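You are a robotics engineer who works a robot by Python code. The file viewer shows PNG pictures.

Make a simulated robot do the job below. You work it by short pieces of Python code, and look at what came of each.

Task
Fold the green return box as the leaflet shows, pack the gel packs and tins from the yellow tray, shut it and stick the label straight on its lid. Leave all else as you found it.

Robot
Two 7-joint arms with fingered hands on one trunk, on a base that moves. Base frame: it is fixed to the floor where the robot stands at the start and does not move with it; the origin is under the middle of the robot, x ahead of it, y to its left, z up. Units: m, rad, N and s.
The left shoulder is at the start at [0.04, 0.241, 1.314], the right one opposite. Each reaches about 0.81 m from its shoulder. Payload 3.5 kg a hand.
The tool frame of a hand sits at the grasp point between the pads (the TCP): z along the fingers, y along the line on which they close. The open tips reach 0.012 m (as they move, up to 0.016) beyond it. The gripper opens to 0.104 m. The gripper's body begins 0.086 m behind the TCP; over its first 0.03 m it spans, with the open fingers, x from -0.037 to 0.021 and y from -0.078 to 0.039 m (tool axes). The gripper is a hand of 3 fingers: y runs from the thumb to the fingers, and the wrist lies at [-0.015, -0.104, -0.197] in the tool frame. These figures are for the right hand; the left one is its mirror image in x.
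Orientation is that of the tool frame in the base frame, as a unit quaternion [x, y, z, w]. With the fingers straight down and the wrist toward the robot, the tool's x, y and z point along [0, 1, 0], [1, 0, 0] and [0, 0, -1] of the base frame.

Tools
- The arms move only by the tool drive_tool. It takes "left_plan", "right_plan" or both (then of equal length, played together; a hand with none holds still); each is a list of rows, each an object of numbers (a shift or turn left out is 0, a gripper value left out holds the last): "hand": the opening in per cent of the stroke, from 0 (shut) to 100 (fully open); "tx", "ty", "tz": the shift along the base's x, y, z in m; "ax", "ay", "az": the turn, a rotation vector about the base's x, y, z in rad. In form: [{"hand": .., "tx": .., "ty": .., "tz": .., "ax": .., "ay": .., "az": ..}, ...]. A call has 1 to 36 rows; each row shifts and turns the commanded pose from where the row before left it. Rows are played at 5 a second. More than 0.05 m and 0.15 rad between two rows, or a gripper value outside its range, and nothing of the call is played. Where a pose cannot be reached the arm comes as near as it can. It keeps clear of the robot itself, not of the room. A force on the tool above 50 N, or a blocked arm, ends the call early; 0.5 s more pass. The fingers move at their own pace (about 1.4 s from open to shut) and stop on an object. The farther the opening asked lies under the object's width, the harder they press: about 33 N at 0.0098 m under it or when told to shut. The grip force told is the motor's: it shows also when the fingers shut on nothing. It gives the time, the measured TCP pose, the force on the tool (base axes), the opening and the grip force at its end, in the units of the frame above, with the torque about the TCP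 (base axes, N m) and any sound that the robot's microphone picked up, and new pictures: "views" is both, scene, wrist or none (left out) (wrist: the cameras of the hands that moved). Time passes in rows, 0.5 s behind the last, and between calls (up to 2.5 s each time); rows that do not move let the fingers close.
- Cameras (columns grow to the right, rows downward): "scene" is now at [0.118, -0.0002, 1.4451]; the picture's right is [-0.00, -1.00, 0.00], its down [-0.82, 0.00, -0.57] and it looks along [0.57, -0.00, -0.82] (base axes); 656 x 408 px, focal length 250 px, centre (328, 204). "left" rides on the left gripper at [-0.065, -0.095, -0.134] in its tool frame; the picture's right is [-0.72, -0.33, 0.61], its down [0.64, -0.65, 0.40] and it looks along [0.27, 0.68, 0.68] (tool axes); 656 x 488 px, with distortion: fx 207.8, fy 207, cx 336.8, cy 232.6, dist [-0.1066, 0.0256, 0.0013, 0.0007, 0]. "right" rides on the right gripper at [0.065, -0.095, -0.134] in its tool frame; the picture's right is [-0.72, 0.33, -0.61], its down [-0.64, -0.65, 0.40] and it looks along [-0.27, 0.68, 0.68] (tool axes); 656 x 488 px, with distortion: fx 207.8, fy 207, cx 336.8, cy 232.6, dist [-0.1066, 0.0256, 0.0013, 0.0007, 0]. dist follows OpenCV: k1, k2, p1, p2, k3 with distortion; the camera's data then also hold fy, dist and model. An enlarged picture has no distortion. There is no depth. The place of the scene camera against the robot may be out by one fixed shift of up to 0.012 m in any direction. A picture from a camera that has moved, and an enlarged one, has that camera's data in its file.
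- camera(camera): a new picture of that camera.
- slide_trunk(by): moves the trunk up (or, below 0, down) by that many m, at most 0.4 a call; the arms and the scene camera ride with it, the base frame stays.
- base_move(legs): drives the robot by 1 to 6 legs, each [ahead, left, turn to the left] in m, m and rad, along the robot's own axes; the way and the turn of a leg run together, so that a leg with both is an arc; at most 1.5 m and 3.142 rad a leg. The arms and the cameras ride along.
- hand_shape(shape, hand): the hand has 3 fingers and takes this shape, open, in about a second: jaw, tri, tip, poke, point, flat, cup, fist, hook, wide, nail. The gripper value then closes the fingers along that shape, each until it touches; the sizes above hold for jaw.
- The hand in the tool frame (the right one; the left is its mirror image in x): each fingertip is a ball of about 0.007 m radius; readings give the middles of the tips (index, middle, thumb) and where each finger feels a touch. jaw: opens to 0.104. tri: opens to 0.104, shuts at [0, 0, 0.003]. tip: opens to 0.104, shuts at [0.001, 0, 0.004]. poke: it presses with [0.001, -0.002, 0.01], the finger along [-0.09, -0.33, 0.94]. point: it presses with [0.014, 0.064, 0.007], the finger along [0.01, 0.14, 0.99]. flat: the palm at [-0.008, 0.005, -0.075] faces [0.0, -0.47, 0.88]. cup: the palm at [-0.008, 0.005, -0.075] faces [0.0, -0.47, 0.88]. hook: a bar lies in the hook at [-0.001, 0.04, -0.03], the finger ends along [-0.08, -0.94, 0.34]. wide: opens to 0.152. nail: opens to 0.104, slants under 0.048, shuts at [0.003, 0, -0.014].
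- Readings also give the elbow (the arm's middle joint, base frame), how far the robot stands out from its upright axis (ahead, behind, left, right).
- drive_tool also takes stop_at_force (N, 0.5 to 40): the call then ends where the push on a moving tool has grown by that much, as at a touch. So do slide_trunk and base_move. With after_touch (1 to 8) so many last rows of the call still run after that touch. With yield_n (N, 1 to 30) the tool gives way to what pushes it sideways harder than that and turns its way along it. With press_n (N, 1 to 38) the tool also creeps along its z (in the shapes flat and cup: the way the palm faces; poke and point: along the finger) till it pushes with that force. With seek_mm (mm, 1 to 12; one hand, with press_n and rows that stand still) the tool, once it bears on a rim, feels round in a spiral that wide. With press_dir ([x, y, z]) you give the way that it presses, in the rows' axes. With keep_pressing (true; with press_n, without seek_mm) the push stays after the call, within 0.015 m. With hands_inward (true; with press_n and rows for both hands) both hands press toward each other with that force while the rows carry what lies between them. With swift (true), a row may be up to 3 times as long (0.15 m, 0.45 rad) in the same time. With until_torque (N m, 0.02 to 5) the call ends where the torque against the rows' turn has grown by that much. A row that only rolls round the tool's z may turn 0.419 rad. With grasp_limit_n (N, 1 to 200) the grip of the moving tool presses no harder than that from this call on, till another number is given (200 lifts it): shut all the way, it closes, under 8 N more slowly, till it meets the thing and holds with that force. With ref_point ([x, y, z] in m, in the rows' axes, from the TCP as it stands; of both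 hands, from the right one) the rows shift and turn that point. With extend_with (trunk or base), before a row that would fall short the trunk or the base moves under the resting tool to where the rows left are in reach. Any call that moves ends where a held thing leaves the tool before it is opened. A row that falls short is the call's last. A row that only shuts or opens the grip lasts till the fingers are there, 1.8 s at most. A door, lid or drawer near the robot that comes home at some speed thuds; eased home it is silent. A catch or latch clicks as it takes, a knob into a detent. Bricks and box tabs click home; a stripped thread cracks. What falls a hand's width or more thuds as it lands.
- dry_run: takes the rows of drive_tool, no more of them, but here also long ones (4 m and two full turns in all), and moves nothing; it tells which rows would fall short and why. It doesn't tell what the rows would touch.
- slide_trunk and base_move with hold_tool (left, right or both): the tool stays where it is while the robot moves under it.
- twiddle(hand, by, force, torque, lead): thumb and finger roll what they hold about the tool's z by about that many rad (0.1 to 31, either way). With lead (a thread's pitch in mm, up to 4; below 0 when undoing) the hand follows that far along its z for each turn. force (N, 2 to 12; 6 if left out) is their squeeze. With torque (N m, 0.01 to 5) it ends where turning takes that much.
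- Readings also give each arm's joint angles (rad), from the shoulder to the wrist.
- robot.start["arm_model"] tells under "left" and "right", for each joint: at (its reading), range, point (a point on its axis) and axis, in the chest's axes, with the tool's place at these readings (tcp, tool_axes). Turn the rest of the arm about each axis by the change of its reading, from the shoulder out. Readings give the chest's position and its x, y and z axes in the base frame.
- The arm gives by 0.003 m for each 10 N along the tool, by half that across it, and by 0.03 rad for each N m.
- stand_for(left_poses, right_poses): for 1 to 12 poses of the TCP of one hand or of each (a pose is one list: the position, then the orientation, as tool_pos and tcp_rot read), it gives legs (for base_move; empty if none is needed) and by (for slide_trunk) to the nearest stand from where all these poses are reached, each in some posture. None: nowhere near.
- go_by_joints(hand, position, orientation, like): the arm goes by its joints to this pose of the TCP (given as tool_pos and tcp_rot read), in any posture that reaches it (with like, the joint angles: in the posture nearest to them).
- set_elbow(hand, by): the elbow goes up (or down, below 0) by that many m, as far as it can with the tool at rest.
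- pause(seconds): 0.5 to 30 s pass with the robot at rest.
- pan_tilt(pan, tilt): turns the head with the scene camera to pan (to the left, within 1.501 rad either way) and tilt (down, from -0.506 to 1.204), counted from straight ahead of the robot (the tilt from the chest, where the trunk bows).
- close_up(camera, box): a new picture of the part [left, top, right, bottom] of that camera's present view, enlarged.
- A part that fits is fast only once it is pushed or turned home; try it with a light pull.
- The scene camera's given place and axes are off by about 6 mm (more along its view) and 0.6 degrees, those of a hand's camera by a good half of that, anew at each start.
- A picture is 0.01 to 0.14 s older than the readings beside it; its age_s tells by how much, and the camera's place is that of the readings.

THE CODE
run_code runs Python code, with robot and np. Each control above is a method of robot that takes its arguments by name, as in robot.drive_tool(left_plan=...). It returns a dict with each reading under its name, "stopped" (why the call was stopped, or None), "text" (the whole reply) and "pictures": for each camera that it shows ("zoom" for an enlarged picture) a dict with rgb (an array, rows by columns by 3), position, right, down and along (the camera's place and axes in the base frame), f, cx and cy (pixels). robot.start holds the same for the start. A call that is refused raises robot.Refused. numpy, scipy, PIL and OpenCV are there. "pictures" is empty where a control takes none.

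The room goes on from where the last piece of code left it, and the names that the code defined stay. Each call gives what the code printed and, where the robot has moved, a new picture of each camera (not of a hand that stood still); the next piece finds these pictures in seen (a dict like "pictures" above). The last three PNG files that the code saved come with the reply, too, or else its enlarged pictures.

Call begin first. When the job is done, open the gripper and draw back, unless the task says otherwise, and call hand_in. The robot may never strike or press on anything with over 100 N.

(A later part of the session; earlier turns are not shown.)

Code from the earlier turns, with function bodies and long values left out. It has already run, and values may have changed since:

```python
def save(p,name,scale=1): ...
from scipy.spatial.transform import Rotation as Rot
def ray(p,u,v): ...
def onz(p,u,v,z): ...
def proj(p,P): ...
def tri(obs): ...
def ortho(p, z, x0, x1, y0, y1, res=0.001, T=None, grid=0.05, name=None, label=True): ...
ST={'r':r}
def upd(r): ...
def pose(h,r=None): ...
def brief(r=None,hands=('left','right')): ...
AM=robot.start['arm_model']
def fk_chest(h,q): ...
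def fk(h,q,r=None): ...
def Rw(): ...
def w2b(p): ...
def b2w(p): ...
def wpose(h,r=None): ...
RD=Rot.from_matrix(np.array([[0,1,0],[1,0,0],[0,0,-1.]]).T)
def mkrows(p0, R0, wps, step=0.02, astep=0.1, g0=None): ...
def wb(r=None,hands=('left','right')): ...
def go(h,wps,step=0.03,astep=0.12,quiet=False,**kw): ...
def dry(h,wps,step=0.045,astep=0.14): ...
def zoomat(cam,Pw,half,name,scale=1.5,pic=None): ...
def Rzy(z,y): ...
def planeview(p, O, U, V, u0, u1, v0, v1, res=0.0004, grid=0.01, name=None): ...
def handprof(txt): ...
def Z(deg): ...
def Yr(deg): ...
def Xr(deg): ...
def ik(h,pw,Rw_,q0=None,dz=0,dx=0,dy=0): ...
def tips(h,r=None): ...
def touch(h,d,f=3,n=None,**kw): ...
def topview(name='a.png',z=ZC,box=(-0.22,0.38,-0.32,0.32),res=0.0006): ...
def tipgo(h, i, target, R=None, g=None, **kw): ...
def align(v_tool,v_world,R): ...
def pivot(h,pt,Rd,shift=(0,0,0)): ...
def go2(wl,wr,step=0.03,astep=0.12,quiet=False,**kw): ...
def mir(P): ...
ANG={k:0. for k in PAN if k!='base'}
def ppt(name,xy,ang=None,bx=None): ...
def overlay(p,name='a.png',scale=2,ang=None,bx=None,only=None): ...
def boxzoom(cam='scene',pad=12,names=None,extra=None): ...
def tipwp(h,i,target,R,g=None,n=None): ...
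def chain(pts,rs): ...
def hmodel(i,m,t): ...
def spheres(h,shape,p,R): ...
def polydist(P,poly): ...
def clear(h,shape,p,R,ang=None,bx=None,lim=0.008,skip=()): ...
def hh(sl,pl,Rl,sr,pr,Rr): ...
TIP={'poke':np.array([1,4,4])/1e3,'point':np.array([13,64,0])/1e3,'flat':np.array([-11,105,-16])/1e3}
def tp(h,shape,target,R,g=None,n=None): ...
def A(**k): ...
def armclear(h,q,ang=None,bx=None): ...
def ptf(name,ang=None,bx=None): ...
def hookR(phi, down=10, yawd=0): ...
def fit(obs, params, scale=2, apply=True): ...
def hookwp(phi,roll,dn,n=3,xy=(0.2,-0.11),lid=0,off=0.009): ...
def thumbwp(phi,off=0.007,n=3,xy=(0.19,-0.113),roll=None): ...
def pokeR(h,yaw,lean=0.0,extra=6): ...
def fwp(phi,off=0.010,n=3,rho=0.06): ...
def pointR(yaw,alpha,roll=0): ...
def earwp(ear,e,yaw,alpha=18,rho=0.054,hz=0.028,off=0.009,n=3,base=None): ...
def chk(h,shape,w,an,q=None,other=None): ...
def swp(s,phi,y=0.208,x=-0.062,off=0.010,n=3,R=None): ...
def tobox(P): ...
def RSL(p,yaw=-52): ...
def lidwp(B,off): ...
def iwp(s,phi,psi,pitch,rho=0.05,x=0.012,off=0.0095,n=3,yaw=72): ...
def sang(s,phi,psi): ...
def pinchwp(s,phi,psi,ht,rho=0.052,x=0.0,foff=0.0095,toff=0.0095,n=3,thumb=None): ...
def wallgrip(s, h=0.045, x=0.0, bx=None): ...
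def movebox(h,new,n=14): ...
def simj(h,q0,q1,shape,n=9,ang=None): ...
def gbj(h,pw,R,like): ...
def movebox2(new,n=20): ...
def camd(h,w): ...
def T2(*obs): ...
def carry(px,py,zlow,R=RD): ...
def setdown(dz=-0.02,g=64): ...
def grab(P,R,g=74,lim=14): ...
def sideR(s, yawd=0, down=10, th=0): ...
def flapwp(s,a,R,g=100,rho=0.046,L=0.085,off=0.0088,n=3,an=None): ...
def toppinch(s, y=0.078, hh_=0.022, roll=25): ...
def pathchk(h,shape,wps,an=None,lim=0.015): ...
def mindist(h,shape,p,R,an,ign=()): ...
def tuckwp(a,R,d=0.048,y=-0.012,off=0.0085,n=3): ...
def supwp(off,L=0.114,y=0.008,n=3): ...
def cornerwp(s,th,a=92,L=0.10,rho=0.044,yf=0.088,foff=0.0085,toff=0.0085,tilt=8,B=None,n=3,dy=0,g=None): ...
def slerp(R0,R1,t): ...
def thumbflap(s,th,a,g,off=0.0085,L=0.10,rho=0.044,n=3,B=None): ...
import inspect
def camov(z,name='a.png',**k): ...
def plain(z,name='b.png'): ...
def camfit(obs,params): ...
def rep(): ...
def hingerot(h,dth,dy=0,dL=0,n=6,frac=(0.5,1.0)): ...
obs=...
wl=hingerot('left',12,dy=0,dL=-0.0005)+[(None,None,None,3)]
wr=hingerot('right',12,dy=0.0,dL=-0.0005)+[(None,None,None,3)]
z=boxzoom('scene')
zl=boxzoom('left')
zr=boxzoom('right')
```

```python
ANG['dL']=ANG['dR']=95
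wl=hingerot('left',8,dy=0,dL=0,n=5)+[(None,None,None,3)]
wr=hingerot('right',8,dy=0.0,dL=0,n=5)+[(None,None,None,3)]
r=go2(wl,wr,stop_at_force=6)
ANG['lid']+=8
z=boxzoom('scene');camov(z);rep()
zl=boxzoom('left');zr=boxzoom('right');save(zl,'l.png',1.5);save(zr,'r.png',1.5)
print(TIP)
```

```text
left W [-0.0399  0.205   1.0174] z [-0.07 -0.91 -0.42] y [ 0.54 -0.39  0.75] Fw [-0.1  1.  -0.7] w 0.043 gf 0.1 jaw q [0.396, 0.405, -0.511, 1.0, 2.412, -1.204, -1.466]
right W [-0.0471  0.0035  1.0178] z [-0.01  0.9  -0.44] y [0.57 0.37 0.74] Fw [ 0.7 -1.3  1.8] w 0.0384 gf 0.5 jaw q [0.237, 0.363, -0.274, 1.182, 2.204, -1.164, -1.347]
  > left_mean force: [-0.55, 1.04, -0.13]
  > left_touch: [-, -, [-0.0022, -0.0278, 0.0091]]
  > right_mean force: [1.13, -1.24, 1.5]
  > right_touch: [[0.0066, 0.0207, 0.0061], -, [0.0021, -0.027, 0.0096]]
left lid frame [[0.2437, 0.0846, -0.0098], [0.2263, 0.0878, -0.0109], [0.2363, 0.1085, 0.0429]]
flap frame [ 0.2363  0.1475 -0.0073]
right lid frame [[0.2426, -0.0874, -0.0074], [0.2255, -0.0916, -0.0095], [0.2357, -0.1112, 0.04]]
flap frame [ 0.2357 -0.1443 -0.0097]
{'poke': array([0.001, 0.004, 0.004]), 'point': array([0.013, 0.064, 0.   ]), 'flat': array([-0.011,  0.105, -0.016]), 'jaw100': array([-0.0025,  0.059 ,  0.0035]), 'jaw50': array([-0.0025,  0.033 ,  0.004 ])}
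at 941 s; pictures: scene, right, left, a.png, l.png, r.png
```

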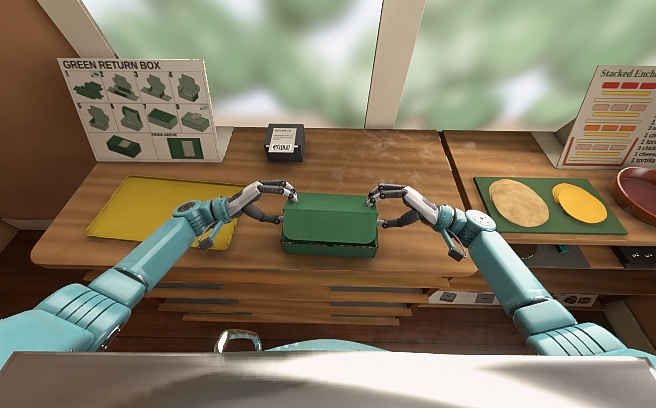

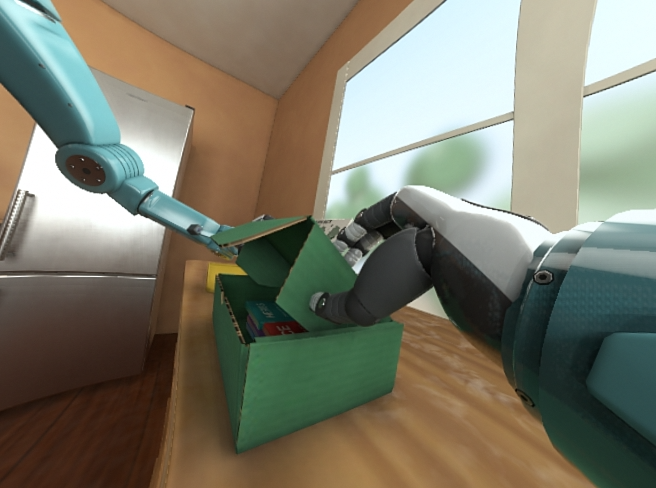

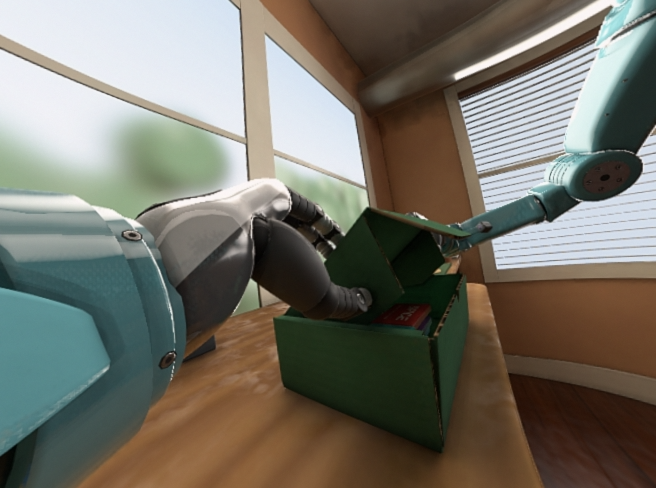

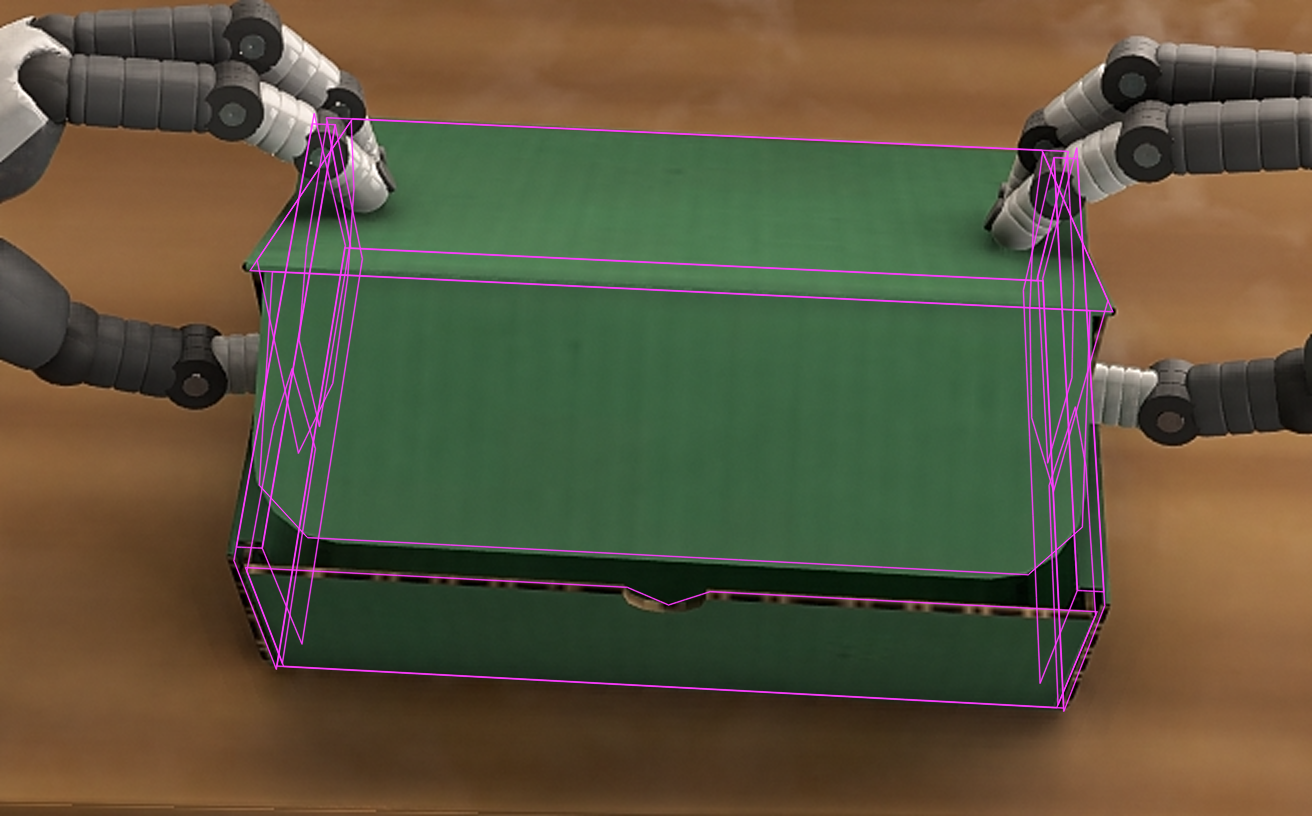

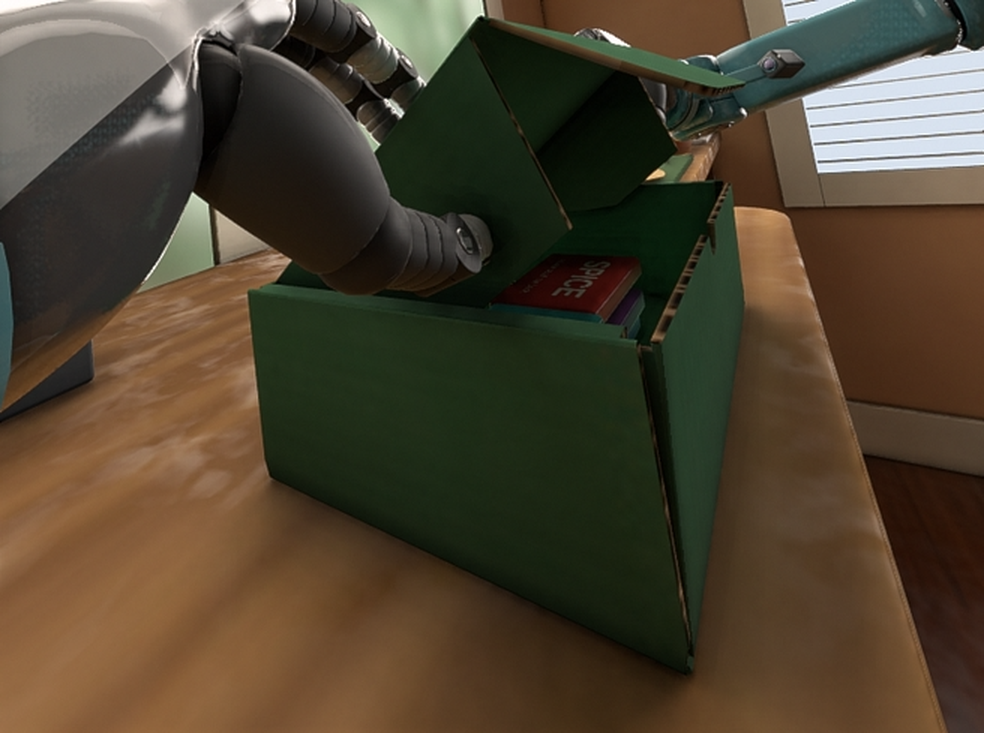

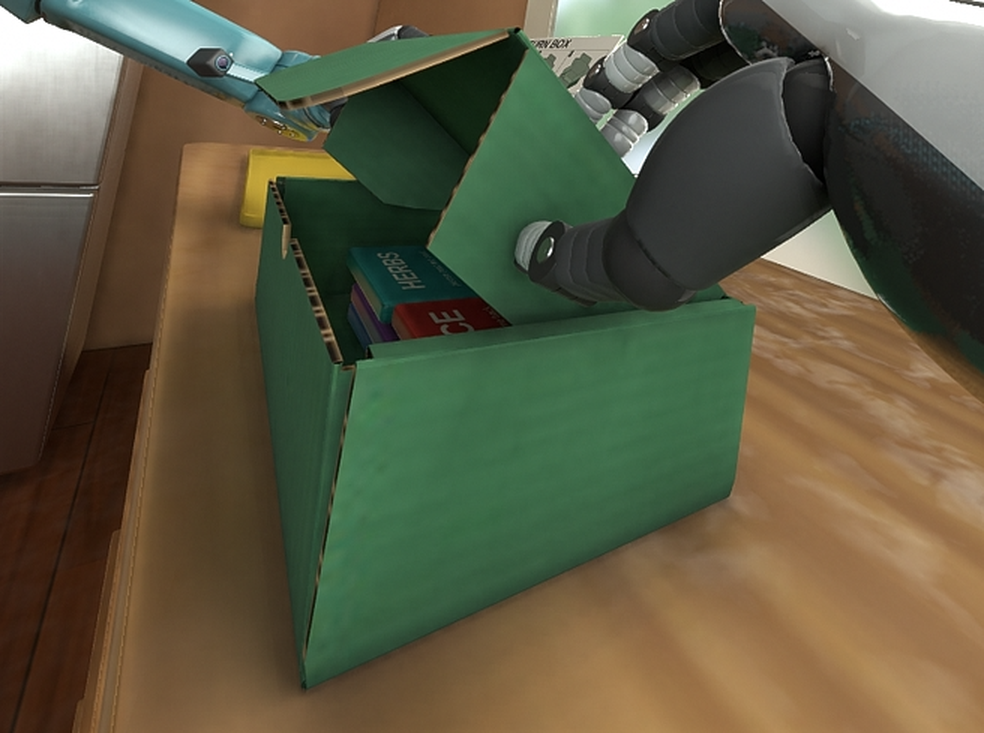

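```python
M,t=ptf('lid');p,R=wpose('left')
r=go('left',[(p+M[:,1]*0.012-M[:,2]*0.003,R,None,3),(p+M[:,1]*0.05-M[:,2]*0.008+[0,0,0.01],R,None,3),(p+M[:,1]*0.07+[0,0,0.07],R,None,3)])
wb()
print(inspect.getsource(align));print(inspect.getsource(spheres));print(AM['left']['range'],AM['right']['range'])
def dirR(h,d,yaw,extra=0):
    s=-1 if h=='left' else 1
    f=Rot.from_rotvec([np.radians(extra),0,0]).apply([-0.09*s,-0.33,0.94])
    return align(f,np.array(d,float)/np.linalg.norm(d),Z(yaw)*RD)
for d in ([0,-0.5,-0.85],[-0.2,-0.5,-0.85],[0.1,-0.3,-0.95]):
  for yaw in (-30,-60,-90):
    R_=dirR('left',d,yaw)
    print(d,yaw,end=' ');chk('left','poke',tp('left','poke',ppt('lid',[0.193,0.01,-0.0085]),R_),ANG,other='jaw')
    print('     ',end=' ');chk('left','poke',tp('left','poke',ppt('lid',[0.193,0.01,-0.0085],A(lid=92)),R_),A(lid=92,tuck=90))
```

```text
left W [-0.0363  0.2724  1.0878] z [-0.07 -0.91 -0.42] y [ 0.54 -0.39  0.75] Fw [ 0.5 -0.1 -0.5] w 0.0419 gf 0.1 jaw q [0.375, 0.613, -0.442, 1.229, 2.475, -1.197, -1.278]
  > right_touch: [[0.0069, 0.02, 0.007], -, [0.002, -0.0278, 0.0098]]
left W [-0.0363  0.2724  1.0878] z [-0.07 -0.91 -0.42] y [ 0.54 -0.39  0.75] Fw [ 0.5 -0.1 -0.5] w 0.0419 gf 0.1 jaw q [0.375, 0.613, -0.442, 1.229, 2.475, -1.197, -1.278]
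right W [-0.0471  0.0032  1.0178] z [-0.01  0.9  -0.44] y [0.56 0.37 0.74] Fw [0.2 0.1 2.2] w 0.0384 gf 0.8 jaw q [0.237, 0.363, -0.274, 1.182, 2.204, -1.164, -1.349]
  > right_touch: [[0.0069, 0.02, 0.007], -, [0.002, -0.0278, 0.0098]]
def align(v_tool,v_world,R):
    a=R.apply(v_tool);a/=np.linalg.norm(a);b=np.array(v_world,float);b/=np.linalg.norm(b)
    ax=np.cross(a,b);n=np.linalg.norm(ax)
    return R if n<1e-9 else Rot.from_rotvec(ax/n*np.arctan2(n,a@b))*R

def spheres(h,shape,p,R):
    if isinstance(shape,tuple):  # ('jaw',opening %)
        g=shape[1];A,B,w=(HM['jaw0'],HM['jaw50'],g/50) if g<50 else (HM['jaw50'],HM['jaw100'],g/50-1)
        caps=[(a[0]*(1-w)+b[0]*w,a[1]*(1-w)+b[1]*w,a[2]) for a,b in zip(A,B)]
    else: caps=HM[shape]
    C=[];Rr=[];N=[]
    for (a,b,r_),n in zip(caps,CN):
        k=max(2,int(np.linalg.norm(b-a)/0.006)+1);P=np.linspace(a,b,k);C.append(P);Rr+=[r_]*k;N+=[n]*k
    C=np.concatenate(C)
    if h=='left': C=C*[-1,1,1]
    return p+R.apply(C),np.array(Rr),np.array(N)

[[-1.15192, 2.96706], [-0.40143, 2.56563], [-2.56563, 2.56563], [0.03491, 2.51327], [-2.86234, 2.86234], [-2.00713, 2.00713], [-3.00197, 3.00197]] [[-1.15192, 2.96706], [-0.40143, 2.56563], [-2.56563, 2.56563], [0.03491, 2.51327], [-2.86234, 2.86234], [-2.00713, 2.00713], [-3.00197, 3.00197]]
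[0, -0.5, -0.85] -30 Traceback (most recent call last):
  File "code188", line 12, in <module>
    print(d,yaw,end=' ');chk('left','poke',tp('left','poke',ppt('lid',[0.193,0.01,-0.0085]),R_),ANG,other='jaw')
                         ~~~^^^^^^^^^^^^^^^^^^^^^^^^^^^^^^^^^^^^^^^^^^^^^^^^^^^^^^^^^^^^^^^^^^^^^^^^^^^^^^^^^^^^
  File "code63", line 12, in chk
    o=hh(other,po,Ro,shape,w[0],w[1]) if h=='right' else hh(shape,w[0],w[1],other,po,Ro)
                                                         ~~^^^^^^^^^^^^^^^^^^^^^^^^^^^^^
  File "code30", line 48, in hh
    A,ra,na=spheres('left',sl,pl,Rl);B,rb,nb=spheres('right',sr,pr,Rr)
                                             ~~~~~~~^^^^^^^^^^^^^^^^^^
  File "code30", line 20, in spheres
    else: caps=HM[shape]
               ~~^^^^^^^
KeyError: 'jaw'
at 943 s; pictures: scene, left
```

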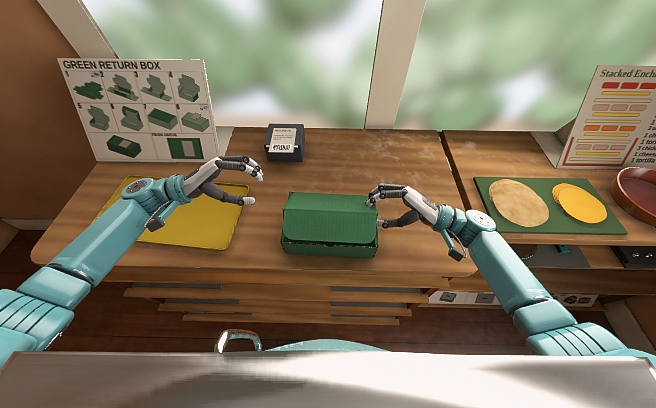

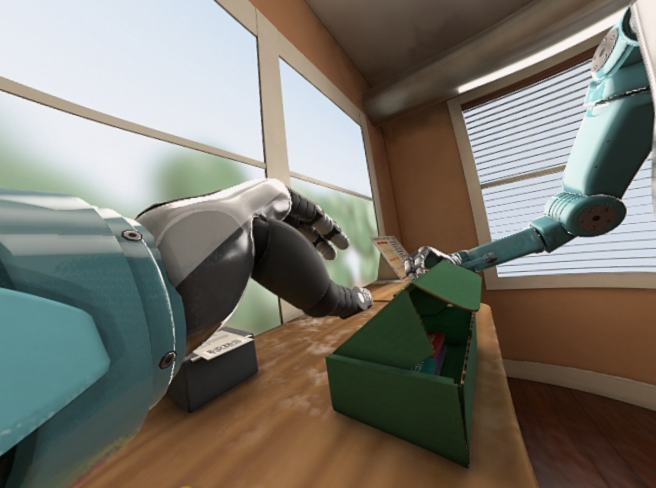

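```python
ANG['dL']=90
for d in ([0,-0.5,-0.85],[-0.2,-0.5,-0.85],[0.1,-0.3,-0.95]):
  for yaw in (-30,-60,-90):
    R_=dirR('left',d,yaw)
    print(d,yaw,end=' ');chk('left','poke',tp('left','poke',ppt('lid',[0.193,0.01,-0.0085]),R_),ANG,other=('jaw',41))
    print('     ',end=' ');chk('left','poke',tp('left','poke',ppt('lid',[0.193,0.01,-0.0085],A(lid=92)),R_),A(lid=92,tuck=90))
print('right')
for d in ([0.45,0.55,-0.7],[0.3,0.3,-0.9],[0.55,0.3,-0.78],[0.6,0.6,-0.5]):
  for yaw in (30,60,90):
    R_=dirR('right',d,yaw);print(d,yaw)
    for lid,a in ((55,68),(62,102)):
        an=A(lid=lid,tuck=a);w=tp('right','poke',ppt('tuck',[0.287+0.048,0,-0.0085],an),R_)
        print('   ',camd('right',w),end=' ');chk('right','poke',w,an)
```

```text
[0, -0.5, -0.85] -30 [0.002 0.117 1.009] [ 0.06 -0.07 -0.16  1.63  0.94 -0.68 -0.48] ikerr 0.0 0.0 | lid/i3:-1 lid/t1:-13 lid/t2:-8 lid/t3:-3 lid/palm:-10 lid/wrist:-5 tuck/palm:-5 tuck/wrist:-2 dL/palm:-7 dL/wrist:-1  | i3-m3:91
      [-0.014  0.118  0.979] [ 0.02 -0.02 -0.21  1.57  1.06 -0.59 -0.58] ikerr 0.0 0.0 | lid/i3:-1  | 
[0, -0.5, -0.85] -60 [0.004 0.118 1.008] [ 0.46  0.33 -0.66  1.19  2.14 -0.74 -1.39] ikerr 0.0 0.0 | lid/i3:-1 lid/t1:-12 lid/t2:-8 lid/t3:-5  | i3-m3:91
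      [-0.011  0.119  0.979] [ 0.41  0.3  -0.64  1.13  2.17 -0.78 -1.5 ] ikerr 0.0 0.0 | lid/i3:-1 lid/t1:3 lid/t2:8  | 
[0, -0.5, -0.85] -90 [0.007 0.118 1.008] [ 0.93  0.03 -0.72  0.2   2.19 -1.5  -2.04] ikerr 0.002 0.03 | lid/i3:-1 lid/t1:-7 lid/t2:-3 lid/t3:0  | i3-m3:91
      [-0.008  0.119  0.979] [ 0.87  0.03 -0.71  0.2   2.18 -1.48 -2.1 ] ikerr 0.002 0.05 | lid/i3:-1 lid/t1:-3 lid/t2:2 lid/t3:7  | 
[-0.2, -0.5, -0.85] -30 [0.002 0.117 1.01 ] [ 0.15 -0.03 -0.19  1.63  0.78 -0.86 -0.13] ikerr 0.0 0.0 | lid/i3:-1 lid/t1:-10 lid/t2:-6 lid/t3:5 lid/wrist:4 dL/wrist:8  | i3-m3:91
      [-0.014  0.118  0.98 ] [ 0.1  -0.02 -0.2   1.59  0.84 -0.8  -0.22] ikerr 0.0 0.0 | lid/i3:-1  | 
[-0.2, -0.5, -0.85] -60 [0.004 0.118 1.008] [ 0.54  0.36 -0.76  1.16  2.11 -0.75 -1.1 ] ikerr 0.0 0.0 | lid/i3:-1 lid/t1:-13 lid/t2:-8 lid/t3:1  | i3-m3:91
      [-0.011  0.119  0.979] [ 0.49  0.33 -0.74  1.11  2.13 -0.77 -1.21] ikerr 0.0 0.0 | lid/i3:-1  | 
[-0.2, -0.5, -0.85] -90 [0.007 0.118 1.008] [ 0.93  0.03 -0.74  0.2   2.2  -1.47 -1.83] ikerr 0.004 0.09 | lid/i3:-1 lid/t1:-5 lid/t2:-1 lid/t3:3  | i3-m3:91
      [-0.008  0.119  0.978] [ 0.87  0.03 -0.71  0.2   2.16 -1.45 -1.88] ikerr 0.005 0.11 | lid/i3:-1 lid/t1:-2 lid/t2:3  | 
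[0.1, -0.3, -0.95] -30 [0.002 0.117 1.009] [ 0.02 -0.19 -0.11  1.71  0.69 -0.75 -0.62] ikerr 0.0 0.0 | lid/i3:-1 lid/t1:-13 lid/t2:-8 lid/t3:-4 lid/palm:0 lid/wrist:0 tuck/t1:6 tuck/palm:0 tuck/wrist:0 dL/wrist:7  | i3-m3:91
      [-0.014  0.118  0.98 ] [-0.03 -0.17 -0.12  1.66  0.78 -0.68 -0.72] ikerr 0.0 0.0 | lid/i3:-1  | 
[0.1, -0.3, -0.95] -60 [0.004 0.118 1.009] [ 0.49  0.41 -0.78  1.39  1.81 -0.58 -1.15] ikerr 0.0 0.0 | lid/i3:-1 lid/t1:-12 lid/t2:-8 lid/t3:-3  | i2-m3:91
      [-0.011  0.119  0.98 ] [ 0.43  0.4  -0.77  1.35  1.88 -0.57 -1.28] ikerr 0.0 0.0 | lid/i3:-1  | 
[0.1, -0.3, -0.95] -90 [0.007 0.118 1.009] [ 0.79  0.23 -0.8   0.82  2.01 -1.21 -1.72] ikerr 0.0 0.0 | lid/i3:-1 lid/t1:3 lid/t2:3 lid/t3:4  | m1-m2:87
      [-0.009  0.119  0.98 ] [ 0.74  0.22 -0.8   0.8   2.02 -1.2  -1.8 ] ikerr 0.0 0.0 | lid/i3:-1  | 
right
[0.45, 0.55, -0.7] 30
    (0.166, 1.03) [-0.125  0.105  1.037] [-0.45 -0.14 -0.16  1.81  2.02 -0.63 -1.91] ikerr 0.0 0.0 | tuck/i3:0  | 
    (0.179, 0.99) [-0.112  0.104  0.997] [-0.36 -0.18 -0.1   1.61  2.1  -0.73 -2.03] ikerr 0.0 0.0 | tuck/i3:-1 tuck/m1:6 tuck/m2:7  | 
[0.45, 0.55, -0.7] 60
    (0.244, 1.0) [-0.122  0.103  1.037] [-0.16  0.16 -0.25  1.7   1.99 -0.91 -1.95] ikerr 0.0 0.0 | tuck/i3:0  | 
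    (0.255, 0.96) [-0.109  0.103  0.997] [-0.1   0.12 -0.23  1.48  2.04 -1.   -2.1 ] ikerr 0.0 0.0 | tuck/i3:-1  | 
[0.45, 0.55, -0.7] 90
    (0.335, 1.01) [-0.12   0.103  1.039] [ 0.15  0.32 -0.41  1.59  1.9  -1.18 -2.03] ikerr 0.0 0.0 | tuck/i3:0 tuck/t1:-8 tuck/t2:-4 tuck/t3:5  | 
    (0.347, 0.97) [-0.107  0.103  0.998] [ 0.2   0.27 -0.42  1.38  1.93 -1.23 -2.19] ikerr 0.0 0.0 | tuck/i3:-1 tuck/m2:7 tuck/m3:6 tuck/t1:-5 tuck/t2:0  | 
[0.3, 0.3, -0.9] 30
    (0.167, 1.08) [-0.125  0.105  1.039] [-0.51 -0.31 -0.14  2.1   0.98 -0.67 -1.18] ikerr 0.0 0.0 | tuck/i3:0  | 
    (0.18, 1.04) [-0.112  0.104  0.999] [-0.12  0.42 -0.76  1.93  2.23  0.23 -1.83] ikerr 0.0 0.0 | lid/m1:3 lid/m2:4 tuck/i2:7 tuck/i3:-1 tuck/m1:1 tuck/m2:2  | 
[0.3, 0.3, -0.9] 60
    (0.237, 1.07) [-0.123  0.103  1.039] [-0.14  0.25 -0.33  1.99  1.31 -0.76 -1.19] ikerr 0.0 0.0 | tuck/i3:0  | 
    (0.249, 1.03) [-0.11   0.103  0.999] [-0.08  0.29 -0.41  1.81  1.5  -0.66 -1.38] ikerr 0.0 0.0 | lid/m1:8 tuck/i3:-1 tuck/m1:6 tuck/m2:6  | 
[0.3, 0.3, -0.9] 90
    (0.324, 1.08) [-0.12   0.103  1.04 ] [ 0.25  0.42 -0.55  1.78  1.61 -1.05 -1.45] ikerr 0.0 0.0 | tuck/i3:0  | 
    (0.335, 1.04) [-0.107  0.103  1.   ] [ 0.27  0.38 -0.57  1.6   1.66 -1.05 -1.62] ikerr 0.0 0.0 | tuck/i3:-1 tuck/m2:4 tuck/m3:5 tuck/t1:5  | 
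[0.55, 0.3, -0.78] 30
    (0.162, 1.03) [-0.125  0.105  1.038] [-0.49 -0.11 -0.25  1.93  1.81 -0.46 -2.01] ikerr 0.0 0.0 | tuck/i3:0  | 
    (0.175, 0.99) [-0.112  0.104  0.997] [-0.42 -0.18 -0.15  1.74  1.92 -0.58 -2.17] ikerr 0.0 0.0 | tuck/i3:-1  | 
[0.55, 0.3, -0.78] 60
    (0.235, 1.03) [-0.123  0.103  1.039] [-0.19  0.28 -0.37  1.94  1.6  -0.64 -1.74] ikerr 0.0 0.0 | tuck/i3:0  | 
    (0.247, 0.99) [-0.11   0.103  0.998] [-0.15  0.23 -0.35  1.75  1.74 -0.69 -1.95] ikerr 0.0 0.0 | tuck/i3:-1  | 
[0.55, 0.3, -0.78] 90
    (0.317, 1.06) [-0.12   0.103  1.04 ] [ 0.15  0.43 -0.52  1.88  1.53 -0.97 -1.7 ] ikerr 0.0 0.0 | tuck/i3:0  | 
    (0.329, 1.02) [-0.107  0.103  1.   ] [ 0.17  0.39 -0.54  1.7   1.6  -0.96 -1.87] ikerr 0.0 0.0 | tuck/i3:0 tuck/t1:8  | 
[0.6, 0.6, -0.5] 30
    (0.17, 0.98) [-0.125  0.106  1.035] [-0.36 -0.26 -0.02  1.53  2.26 -1.02 -2.25] ikerr 0.0 0.0 | tuck/i3:0  | 
    (0.183, 0.94) [-0.111  0.105  0.995] [-0.24 -0.25  0.02  1.28  2.32 -1.12 -2.35] ikerr 0.0 0.0 | tuck/i3:-1  | 
[0.6, 0.6, -0.5] 60
    (0.252, 0.96) [-0.122  0.104  1.036] [-0.13  0.05 -0.16  1.49  2.13 -1.18 -2.34] ikerr 0.0 0.0 | tuck/i3:0 tuck/t2:4 tuck/t3:5  | 
    (0.264, 0.92) [-0.109  0.103  0.996] [-0.03  0.03 -0.15  1.23  2.17 -1.27 -2.47] ikerr 0.0 0.0 | tuck/i3:-1  | 
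[0.6, 0.6, -0.5] 90
    (0.342, 0.98) [-0.12   0.103  1.038] [ 0.1   0.27 -0.35  1.54  1.95 -1.26 -2.38] ikerr 0.0 0.0 | tuck/i3:0 tuck/t1:-11 tuck/t2:-8 tuck/t3:-1  | 
    (0.354, 0.94) [-0.107  0.103  0.998] [ 0.17  0.22 -0.36  1.31  1.97 -1.32 -2.53] ikerr 0.0 0.0 | F/t1:0 F/t2:5 tuck/i3:-1 tuck/t1:-9 tuck/t2:-5 tuck/t3:6  |
at 943 s; pictures: none, as the robot has not moved
```

```python
def lidpress(h,R_,L,y,an,off=0.0085):
    # shut jaw: place so that the lowest tip ball is 'off' from the lid plane
    sg=-1 if h=='left' else 1
    T=np.array([[0.006*sg,0.007,0.004],[-0.011*sg,0.007,0.004],[0,-0.008,0.003]])
    M,t=ptf('lid',an);v=R_.apply(T);i=np.argmax(v@M[:,2])
    return ppt('lid',[0.143+L,y,-off],an)-v[i],i
for d in ([-0.25,-0.3,-0.92],[-0.35,-0.2,-0.92],[-0.15,-0.25,-0.95]):
  for yaw in (-30,-45,-60):
    R_=align([0,0,1],d,Z(yaw)*RD)
    p,i=lidpress('left',R_,0.055,0.01,ANG)
    print(d,yaw,i,end=' ');chk('left',('jaw',0),(p,R_),ANG,other=('jaw',41))
    p,i=lidpress('left',R_,0.055,0.01,A(lid=92))
    print('     ',i,end=' ');chk('left',('jaw',0),(p,R_),A(lid=92,tuck=90))
```

```text
[-0.25, -0.3, -0.92] -30 2 [0.01  0.11  1.014] [ 0.65  0.19 -0.69  1.42  0.8  -1.17  0.22] ikerr 0.0 0.0 | lid/i3:3 lid/m3:2 lid/t3:5  | i3-m3:82
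      1 [-0.025  0.11   0.987] [ 0.49  0.18 -0.63  1.53  0.7  -1.18  0.2 ] ikerr 0.0 0.0 | lid/i3:7 lid/m3:0 lid/t3:7  | 
[-0.25, -0.3, -0.92] -45 2 [0.008 0.108 1.015] [ 0.74  0.27 -0.81  1.33  1.12 -1.05 -0.09] ikerr 0.0 0.0 | lid/i3:3 lid/m3:4 lid/t3:5  | i3-m3:80
      1 [-0.026  0.113  0.987] [ 0.58  0.28 -0.74  1.44  1.02 -1.06 -0.09] ikerr 0.0 0.0 | lid/i3:6 lid/m3:-1 lid/t3:6  | 
[-0.25, -0.3, -0.92] -60 2 [0.007 0.107 1.015] [ 0.84  0.29 -0.95  1.18  1.47 -1.   -0.48] ikerr 0.0 0.0 | lid/i3:1 lid/m3:5 lid/t3:5  | i2-m3:77
      1 [-0.026  0.116  0.986] [ 0.71  0.34 -0.9   1.31  1.39 -0.98 -0.47] ikerr 0.0 0.0 | lid/i3:5 lid/m3:-1 lid/t3:5  | 
[-0.35, -0.2, -0.92] -30 2 [0.01  0.109 1.013] [ 0.8   0.19 -0.84  1.3   0.89 -1.23  0.29] ikerr 0.0 0.0 | lid/i3:2 lid/m3:2 lid/t3:4  | i3-m3:82
      1 [-0.024  0.109  0.988] [ 0.65  0.19 -0.77  1.43  0.78 -1.26  0.29] ikerr 0.0 0.0 | lid/i3:7 lid/m2:7 lid/m3:1 lid/t3:7  | 
[-0.35, -0.2, -0.92] -45 2 [0.009 0.108 1.013] [ 0.87  0.23 -0.94  1.2   1.18 -1.12 -0.04] ikerr 0.0 0.0 | lid/i3:1 lid/m3:3 lid/t3:4  | i2-m3:79
      1 [-0.025  0.112  0.988] [ 0.72  0.26 -0.86  1.34  1.07 -1.14 -0.02] ikerr 0.0 0.0 | lid/i3:7 lid/m2:8 lid/m3:0 lid/t3:7  | 
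[-0.35, -0.2, -0.92] -60 2 [0.007 0.107 1.014] [ 0.95  0.23 -1.03  1.05  1.5  -1.09 -0.43] ikerr 0.0 0.0 | lid/i3:1 lid/m3:3 lid/t3:4  | i2-m3:75
      1 [-0.026  0.116  0.987] [ 0.82  0.29 -0.99  1.2   1.4  -1.08 -0.39] ikerr 0.0 0.0 | lid/i3:6 lid/m3:0 lid/t3:6  | 
[-0.15, -0.25, -0.95] -30 2 [0.009 0.11  1.014] [ 0.56  0.14 -0.62  1.52  0.61 -1.2   0.2 ] ikerr 0.0 0.0 | lid/i3:3 lid/m3:4 lid/t3:5  | i3-m3:82
      1 [-0.026  0.109  0.986] [ 0.4   0.12 -0.56  1.61  0.52 -1.2   0.15] ikerr 0.0 0.0 | lid/i3:5 lid/m3:0 lid/t3:6  | 
[-0.15, -0.25, -0.95] -45 2 [0.008 0.108 1.015] [ 0.65  0.23 -0.72  1.43  0.91 -1.09 -0.08] ikerr 0.0 0.0 | lid/i3:2 lid/m3:5 lid/t3:5  | i2-m3:78
      1 [-0.027  0.112  0.985] [ 0.49  0.23 -0.66  1.54  0.83 -1.09 -0.11] ikerr 0.0 0.0 | lid/i3:4 lid/m3:-1 lid/t3:5  | 
[-0.15, -0.25, -0.95] -60 2 [0.007 0.107 1.015] [ 0.77  0.29 -0.88  1.31  1.26 -1.   -0.41] ikerr 0.0 0.0 | lid/i3:1 lid/m3:6 lid/t3:5  | i2-m3:75
      1 [-0.027  0.116  0.985] [ 0.63  0.32 -0.82  1.42  1.18 -1.   -0.42] ikerr 0.0 0.0 | lid/i3:3 lid/m3:-1 lid/t3:4  |
at 943 s; pictures: none, as the robot has not moved
```

```python
RLP=align([0,0,1],[-0.15,-0.25,-0.95],Z(-45)*RD)
pT,i=lidpress('left',RLP,0.052,0.005,ANG,off=0.0085+0.012)
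p,R=wpose('left')
wps=[(np.array([0.0,0.24,1.12]),slerp(R,RLP,0.6) if False else Rot.from_rotvec((RLP*R.inv()).as_rotvec()*0.6)*R,0),(pT+[0.02,0.03,0.07],RLP,0),(pT,RLP,0,5)]
pathchk('left',('jaw',20),wps,ANG)
```

```text
1 [0.   0.24 1.12] [ 0.72  0.81 -0.8   1.62  1.88 -0.82 -0.49] 0.0 (0.437, 1.23)  
1 [0.038 0.133 1.093] [ 1.04  0.45 -1.11  1.46  1.28 -0.95  0.1 ] 0.0 (0.413, 1.24)  
1 [0.018 0.103 1.023] [ 0.93  0.38 -1.17  1.39  1.16 -0.82  0.11] 0.0 (0.387, 1.17) lid/t3:10
at 943 s; pictures: none, as the robot has not moved
```

```python
r=go('left',wps,step=0.02,astep=0.1)
M,t=ptf('lid')
r=touch('left',M[:,2]*0.016,1.5)
print(((tips('left')-t)@M).round(4));wb()
```

```text
left W [0.0173 0.1049 1.0222] z [-0.14 -0.25 -0.96] y [ 0.71 -0.7   0.08] Fw [ 0.2 -0.4 -0.5] w 0.0 gf 25.1 jaw q [0.995, 0.41, -1.279, 1.407, 1.208, -0.754, 0.152]
  > right_touch: [[0.0077, 0.0217, 0.0071], -, [0.0015, -0.0291, 0.0101]]
STOPPED: stopped in row 8 (left hand): the force on the tool changed by as much as was asked; the commanded pose now lies on the row's line, as far along as the tool got
left W [0.0079 0.1042 1.0107] z [-0.14 -0.25 -0.96] y [ 0.71 -0.7   0.08] Fw [-0.1 -0.6  0.4] w 0.0 gf 24.7 jaw q [0.967, 0.414, -1.286, 1.417, 1.182, -0.735, 0.164]
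  > right_touch: [[0.0072, 0.0192, 0.0066], -, [0.0024, -0.0278, 0.0097]]
  > stopped in row 8 (left hand): the force on the tool changed by as much as was asked; the commanded pose now lies on the row's line, as far along as the tool got
 tips [[0.0035, 0.0981, 1.0093], [0.0179, 0.1091, 1.0056], [0.0093, 0.1051, 1.0089]]
[[ 0.195  -0.0048 -0.0081]
 [ 0.1817  0.0068 -0.0137]
 [ 0.1904  0.0024 -0.0111]]
STOPPED: stopped in row 8 (left hand): the force on the tool changed by as much as was asked; the commanded pose now lies on the row's line, as far along as the tool got
left W [0.0079 0.1042 1.0107] z [-0.14 -0.25 -0.96] y [ 0.71 -0.7   0.08] Fw [-0.1 -0.6  0.4] w 0.0 gf 24.7 jaw q [0.967, 0.414, -1.286, 1.417, 1.182, -0.735, 0.164]
right W [-0.0471  0.0032  1.0178] z [-0.01  0.9  -0.44] y [0.56 0.37 0.74] Fw [-0.  -0.3  0.2] w 0.0383 gf 0.5 jaw q [0.239, 0.361, -0.274, 1.176, 2.204, -1.166, -1.351]
  > right_touch: [[0.0072, 0.0192, 0.0066], -, [0.0024, -0.0278, 0.0097]]
  > stopped in row 8 (left hand): the force on the tool changed by as much as was asked; the commanded pose now lies on the row's line, as far along as the tool got
at 949 s; pictures: scene, left
```

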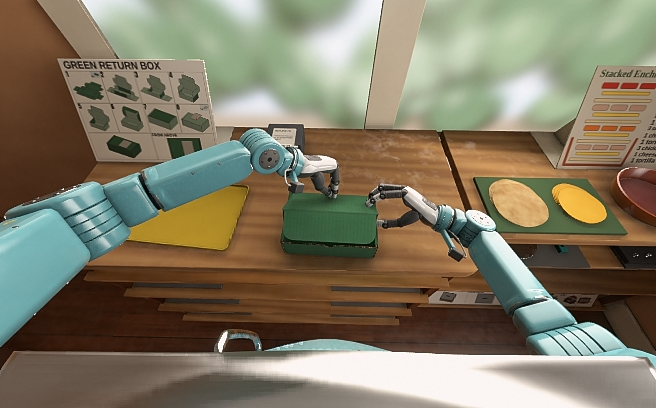

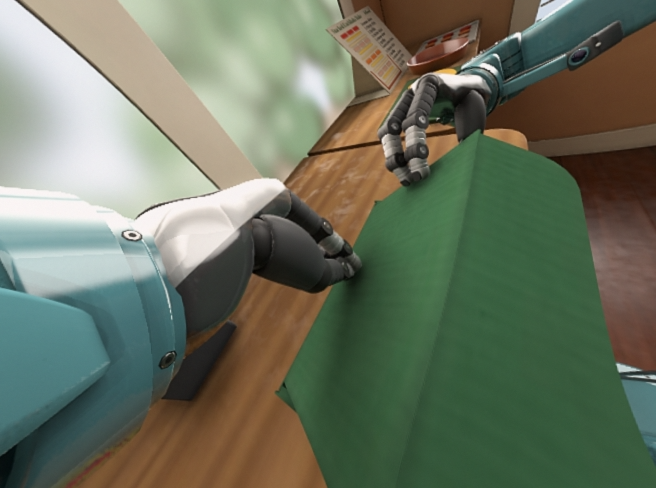

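```python
M,t=ptf('lid');p,R=wpose('left')
r=go('left',[(p+M[:,2]*0.001,R,None,2)],quiet=True)
p,R=wpose('right')
r=go('right',[(p-M[:,1]*0.012-M[:,2]*0.003,R,None,3),(p-M[:,1]*0.05-M[:,2]*0.008+[0,0,0.01],R,None,3),(p-M[:,1]*0.07+[0,0,0.07],R,None,3)],quiet=True)
r=upd(robot.hand_shape(shape='poke',hand='right'));wb()
print(((tips('left')-t)@M).round(4))
z=boxzoom('scene');camov(z);plain(z)
zr=boxzoom('right');save(zr,'r.png',1.5)
```

```text
left W [0.0092 0.1043 1.0113] z [-0.14 -0.25 -0.96] y [ 0.71 -0.7   0.08] Fw [ 2.2 -0.6  2.3] w 0.0 gf 14.7 jaw q [0.967, 0.415, -1.285, 1.422, 1.178, -0.735, 0.168]
right W [-0.0488 -0.0681  1.0902] z [-0.01  0.9  -0.44] y [0.56 0.37 0.74] Fw [0.3 0.1 0.4] w 0.0002 gf 0.0 poke q [0.195, 0.557, -0.18, 1.384, 2.285, -1.185, -1.162]
[[ 0.1945 -0.0044 -0.0095]
 [ 0.1795  0.0054 -0.0133]
 [ 0.1892  0.0041 -0.0109]]
at 954 s; pictures: scene, right, a.png, b.png, r.png
```

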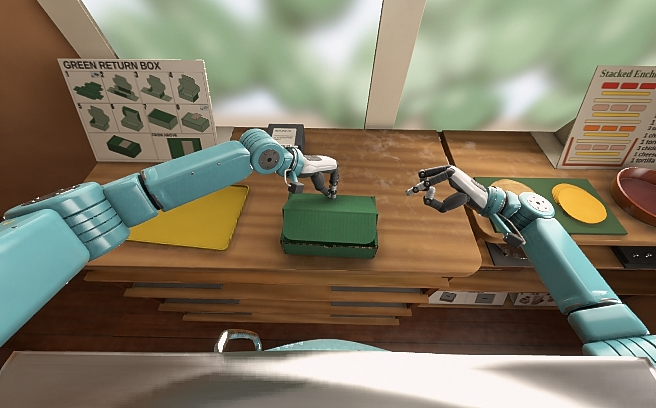

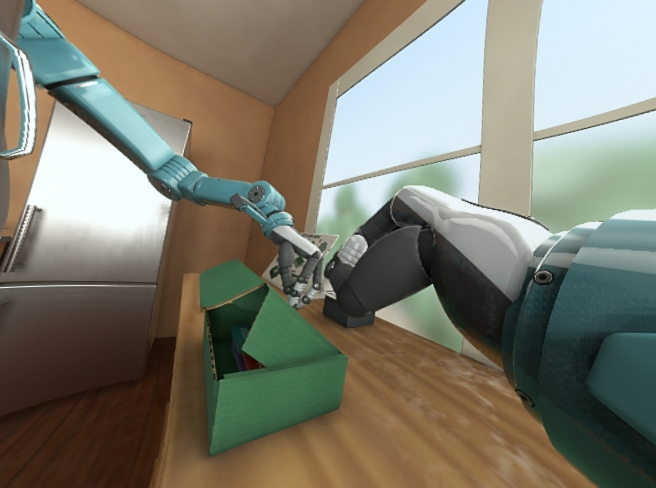

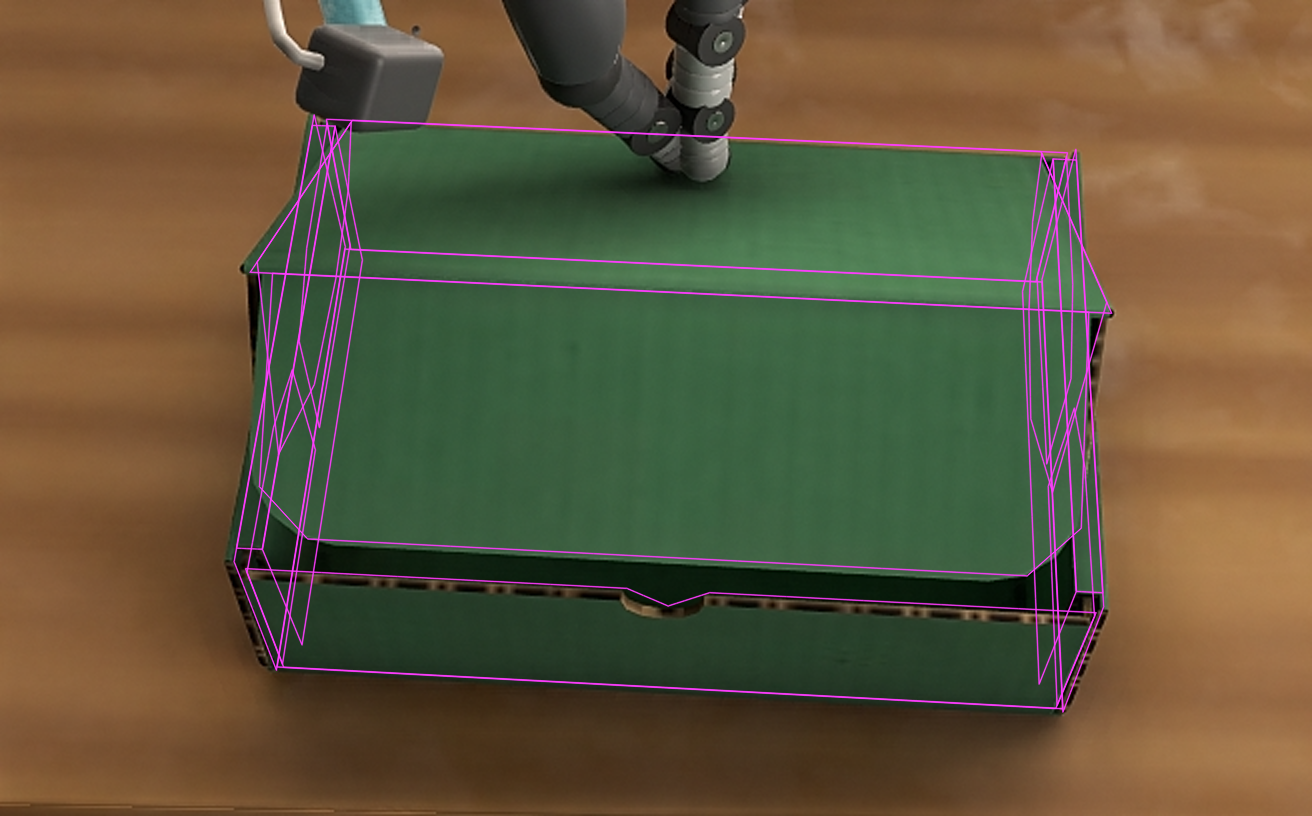

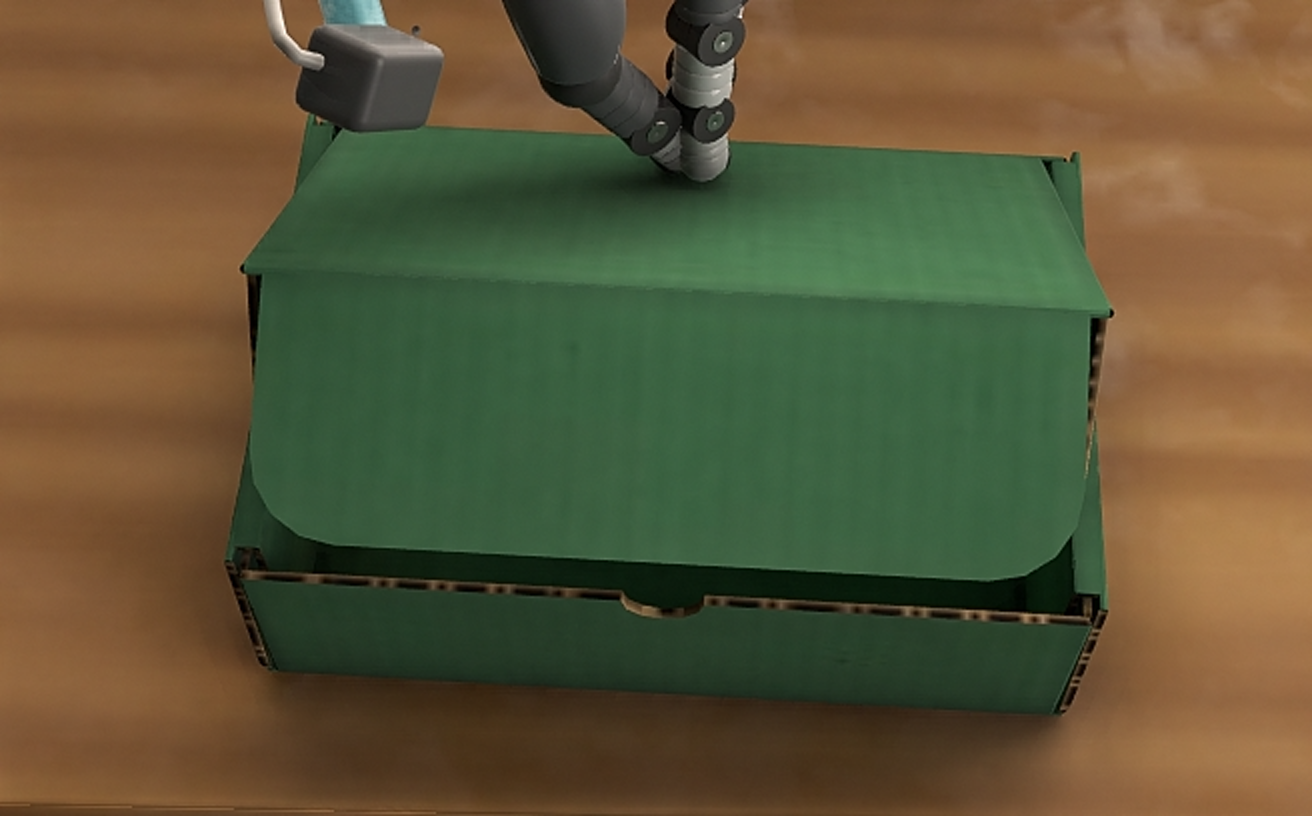

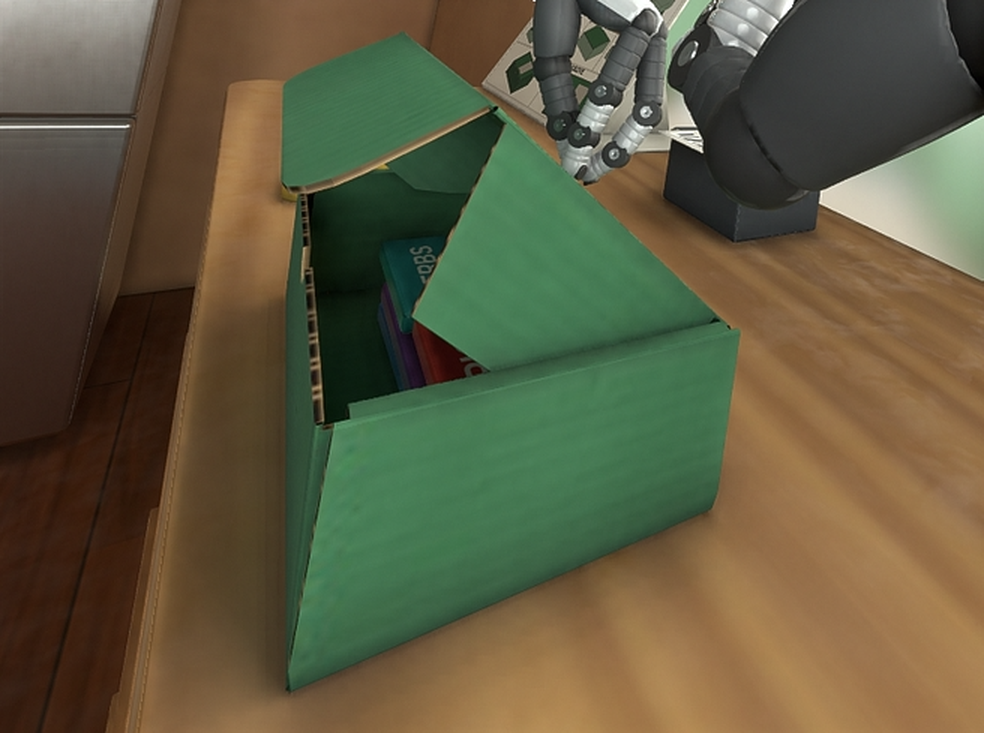

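```python
ANG['dR']=90
obs=[(z,'base',(-0.074,0.115),(268,669)),(z,'base',(-0.074,-0.115),(1061,713)),
(z,'F',(-0.1455,0),(662,596)),
(z,'lid',(0.287,0.105),(245,268)),(z,'lid',(0.287,-0.105),(1110,313)),
(z,'lid',(0.143,-0.105),(1043,158)),
(z,'tuck',(0.351,0.),(660,563))]
camfit(obs,['x','y','yaw','lid','tuck','B','F'])
RTK=dirR('right',[0.55,0.38,-0.74],65)
def tk(a,lid=None,d=0.048,off=0.0085,y=0.0,n=3):
    an=A(tuck=a) if lid is None else A(tuck=a,lid=lid)
    return tp('right','poke',ppt('tuck',[0.287+d,y,-off],an),RTK,None,n)
w0=tk(ANG['tuck'],off=0.022)
wps=[(np.array([-0.10,-0.02,1.09]),Rot.from_rotvec((RTK*wpose('right')[1].inv()).as_rotvec()*0.6)*wpose('right')[1],None),(w0[0]+[-0.012,-0.02,0.02],RTK,None),w0]
pathchk('right','poke',wps,ANG)
for lid,a in ((54,68),(54,85),(56,103),(62,103),(66,101)):
    w=tk(a,lid);print(camd('right',w),end=' ');chk('right','poke',w,A(lid=lid,tuck=a),other=('jaw',0))
    print('   tuck tip box',tobox(ppt('tuck',[0.351,0],A(lid=lid,tuck=a))).round(4),'F top',tobox(ppt('F',[-0.1455,0])).round(4))
print(ST['r']['right_fingertips'])
```

```text
{'x': -0.0373, 'y': 0.1027, 'yaw': -3.0171, 'lid': 51.9184, 'tuck': 64.837, 'B': 89.3884, 'F': 87.5287} res px [ 5. -1. -2.  1.  1.  0.  0.  2. -1.  2. -3.  1. -0. -4.]
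1 [-0.1  -0.02  1.09] [-0.08  0.52 -0.1   1.82  2.08 -0.98 -1.52] 0.0 (0.355, 1.09)  
1 [-0.141  0.085  1.079] [-0.21  0.36 -0.31  2.05  1.71 -0.74 -1.74] 0.0 (0.25, 1.06)  
1 [-0.129  0.105  1.059] [-0.16  0.29 -0.35  1.94  1.71 -0.74 -1.8 ] 0.0 (0.248, 1.04) tuck/i3:13 
(0.251, 1.02) [-0.124  0.104  1.039] [-0.15  0.29 -0.36  1.85  1.78 -0.75 -1.91] ikerr 0.0 0.0 | tuck/i3:0  | cam-m1:75
   tuck tip box [-0.0955  0.      0.1215] F top [-0.0771  0.      0.0714]
(0.258, 1.0) [-0.117  0.104  1.026] [-0.13  0.27 -0.35  1.79  1.81 -0.77 -1.96] ikerr 0.0 0.0 | tuck/i3:-1  | cam-m1:82
   tuck tip box [-0.0834 -0.      0.107 ] F top [-0.0771  0.      0.0714]
(0.266, 0.99) [-0.108  0.104  1.011] [-0.1   0.24 -0.34  1.7   1.84 -0.81 -2.03] ikerr 0.0 0.0 | tuck/i3:0  | cam-m1:92
   tuck tip box [-0.0674  0.      0.0913] F top [-0.0771  0.      0.0714]
(0.263, 0.97) [-0.111  0.104  0.996] [-0.1   0.22 -0.33  1.64  1.87 -0.83 -2.09] ikerr 0.0 0.0 | tuck/i3:-1  | t1-m1:100
   tuck tip box [-0.0689 -0.      0.0763] F top [-0.0771  0.      0.0714]
(0.261, 0.96) [-0.114  0.104  0.986] [-0.11  0.21 -0.33  1.61  1.88 -0.85 -2.13] ikerr 0.0 0.0 | tuck/i3:-1  | t1-m1:104
   tuck tip box [-0.0712  0.      0.0668] F top [-0.0771  0.      0.0714]
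[[0.0003, 0.0072, 0.0048], [-0.0093, -0.0032, -0.0405], [0.0113, 0.0023, -0.0391]]
at 954 s; pictures: none, as the robot has not moved
```

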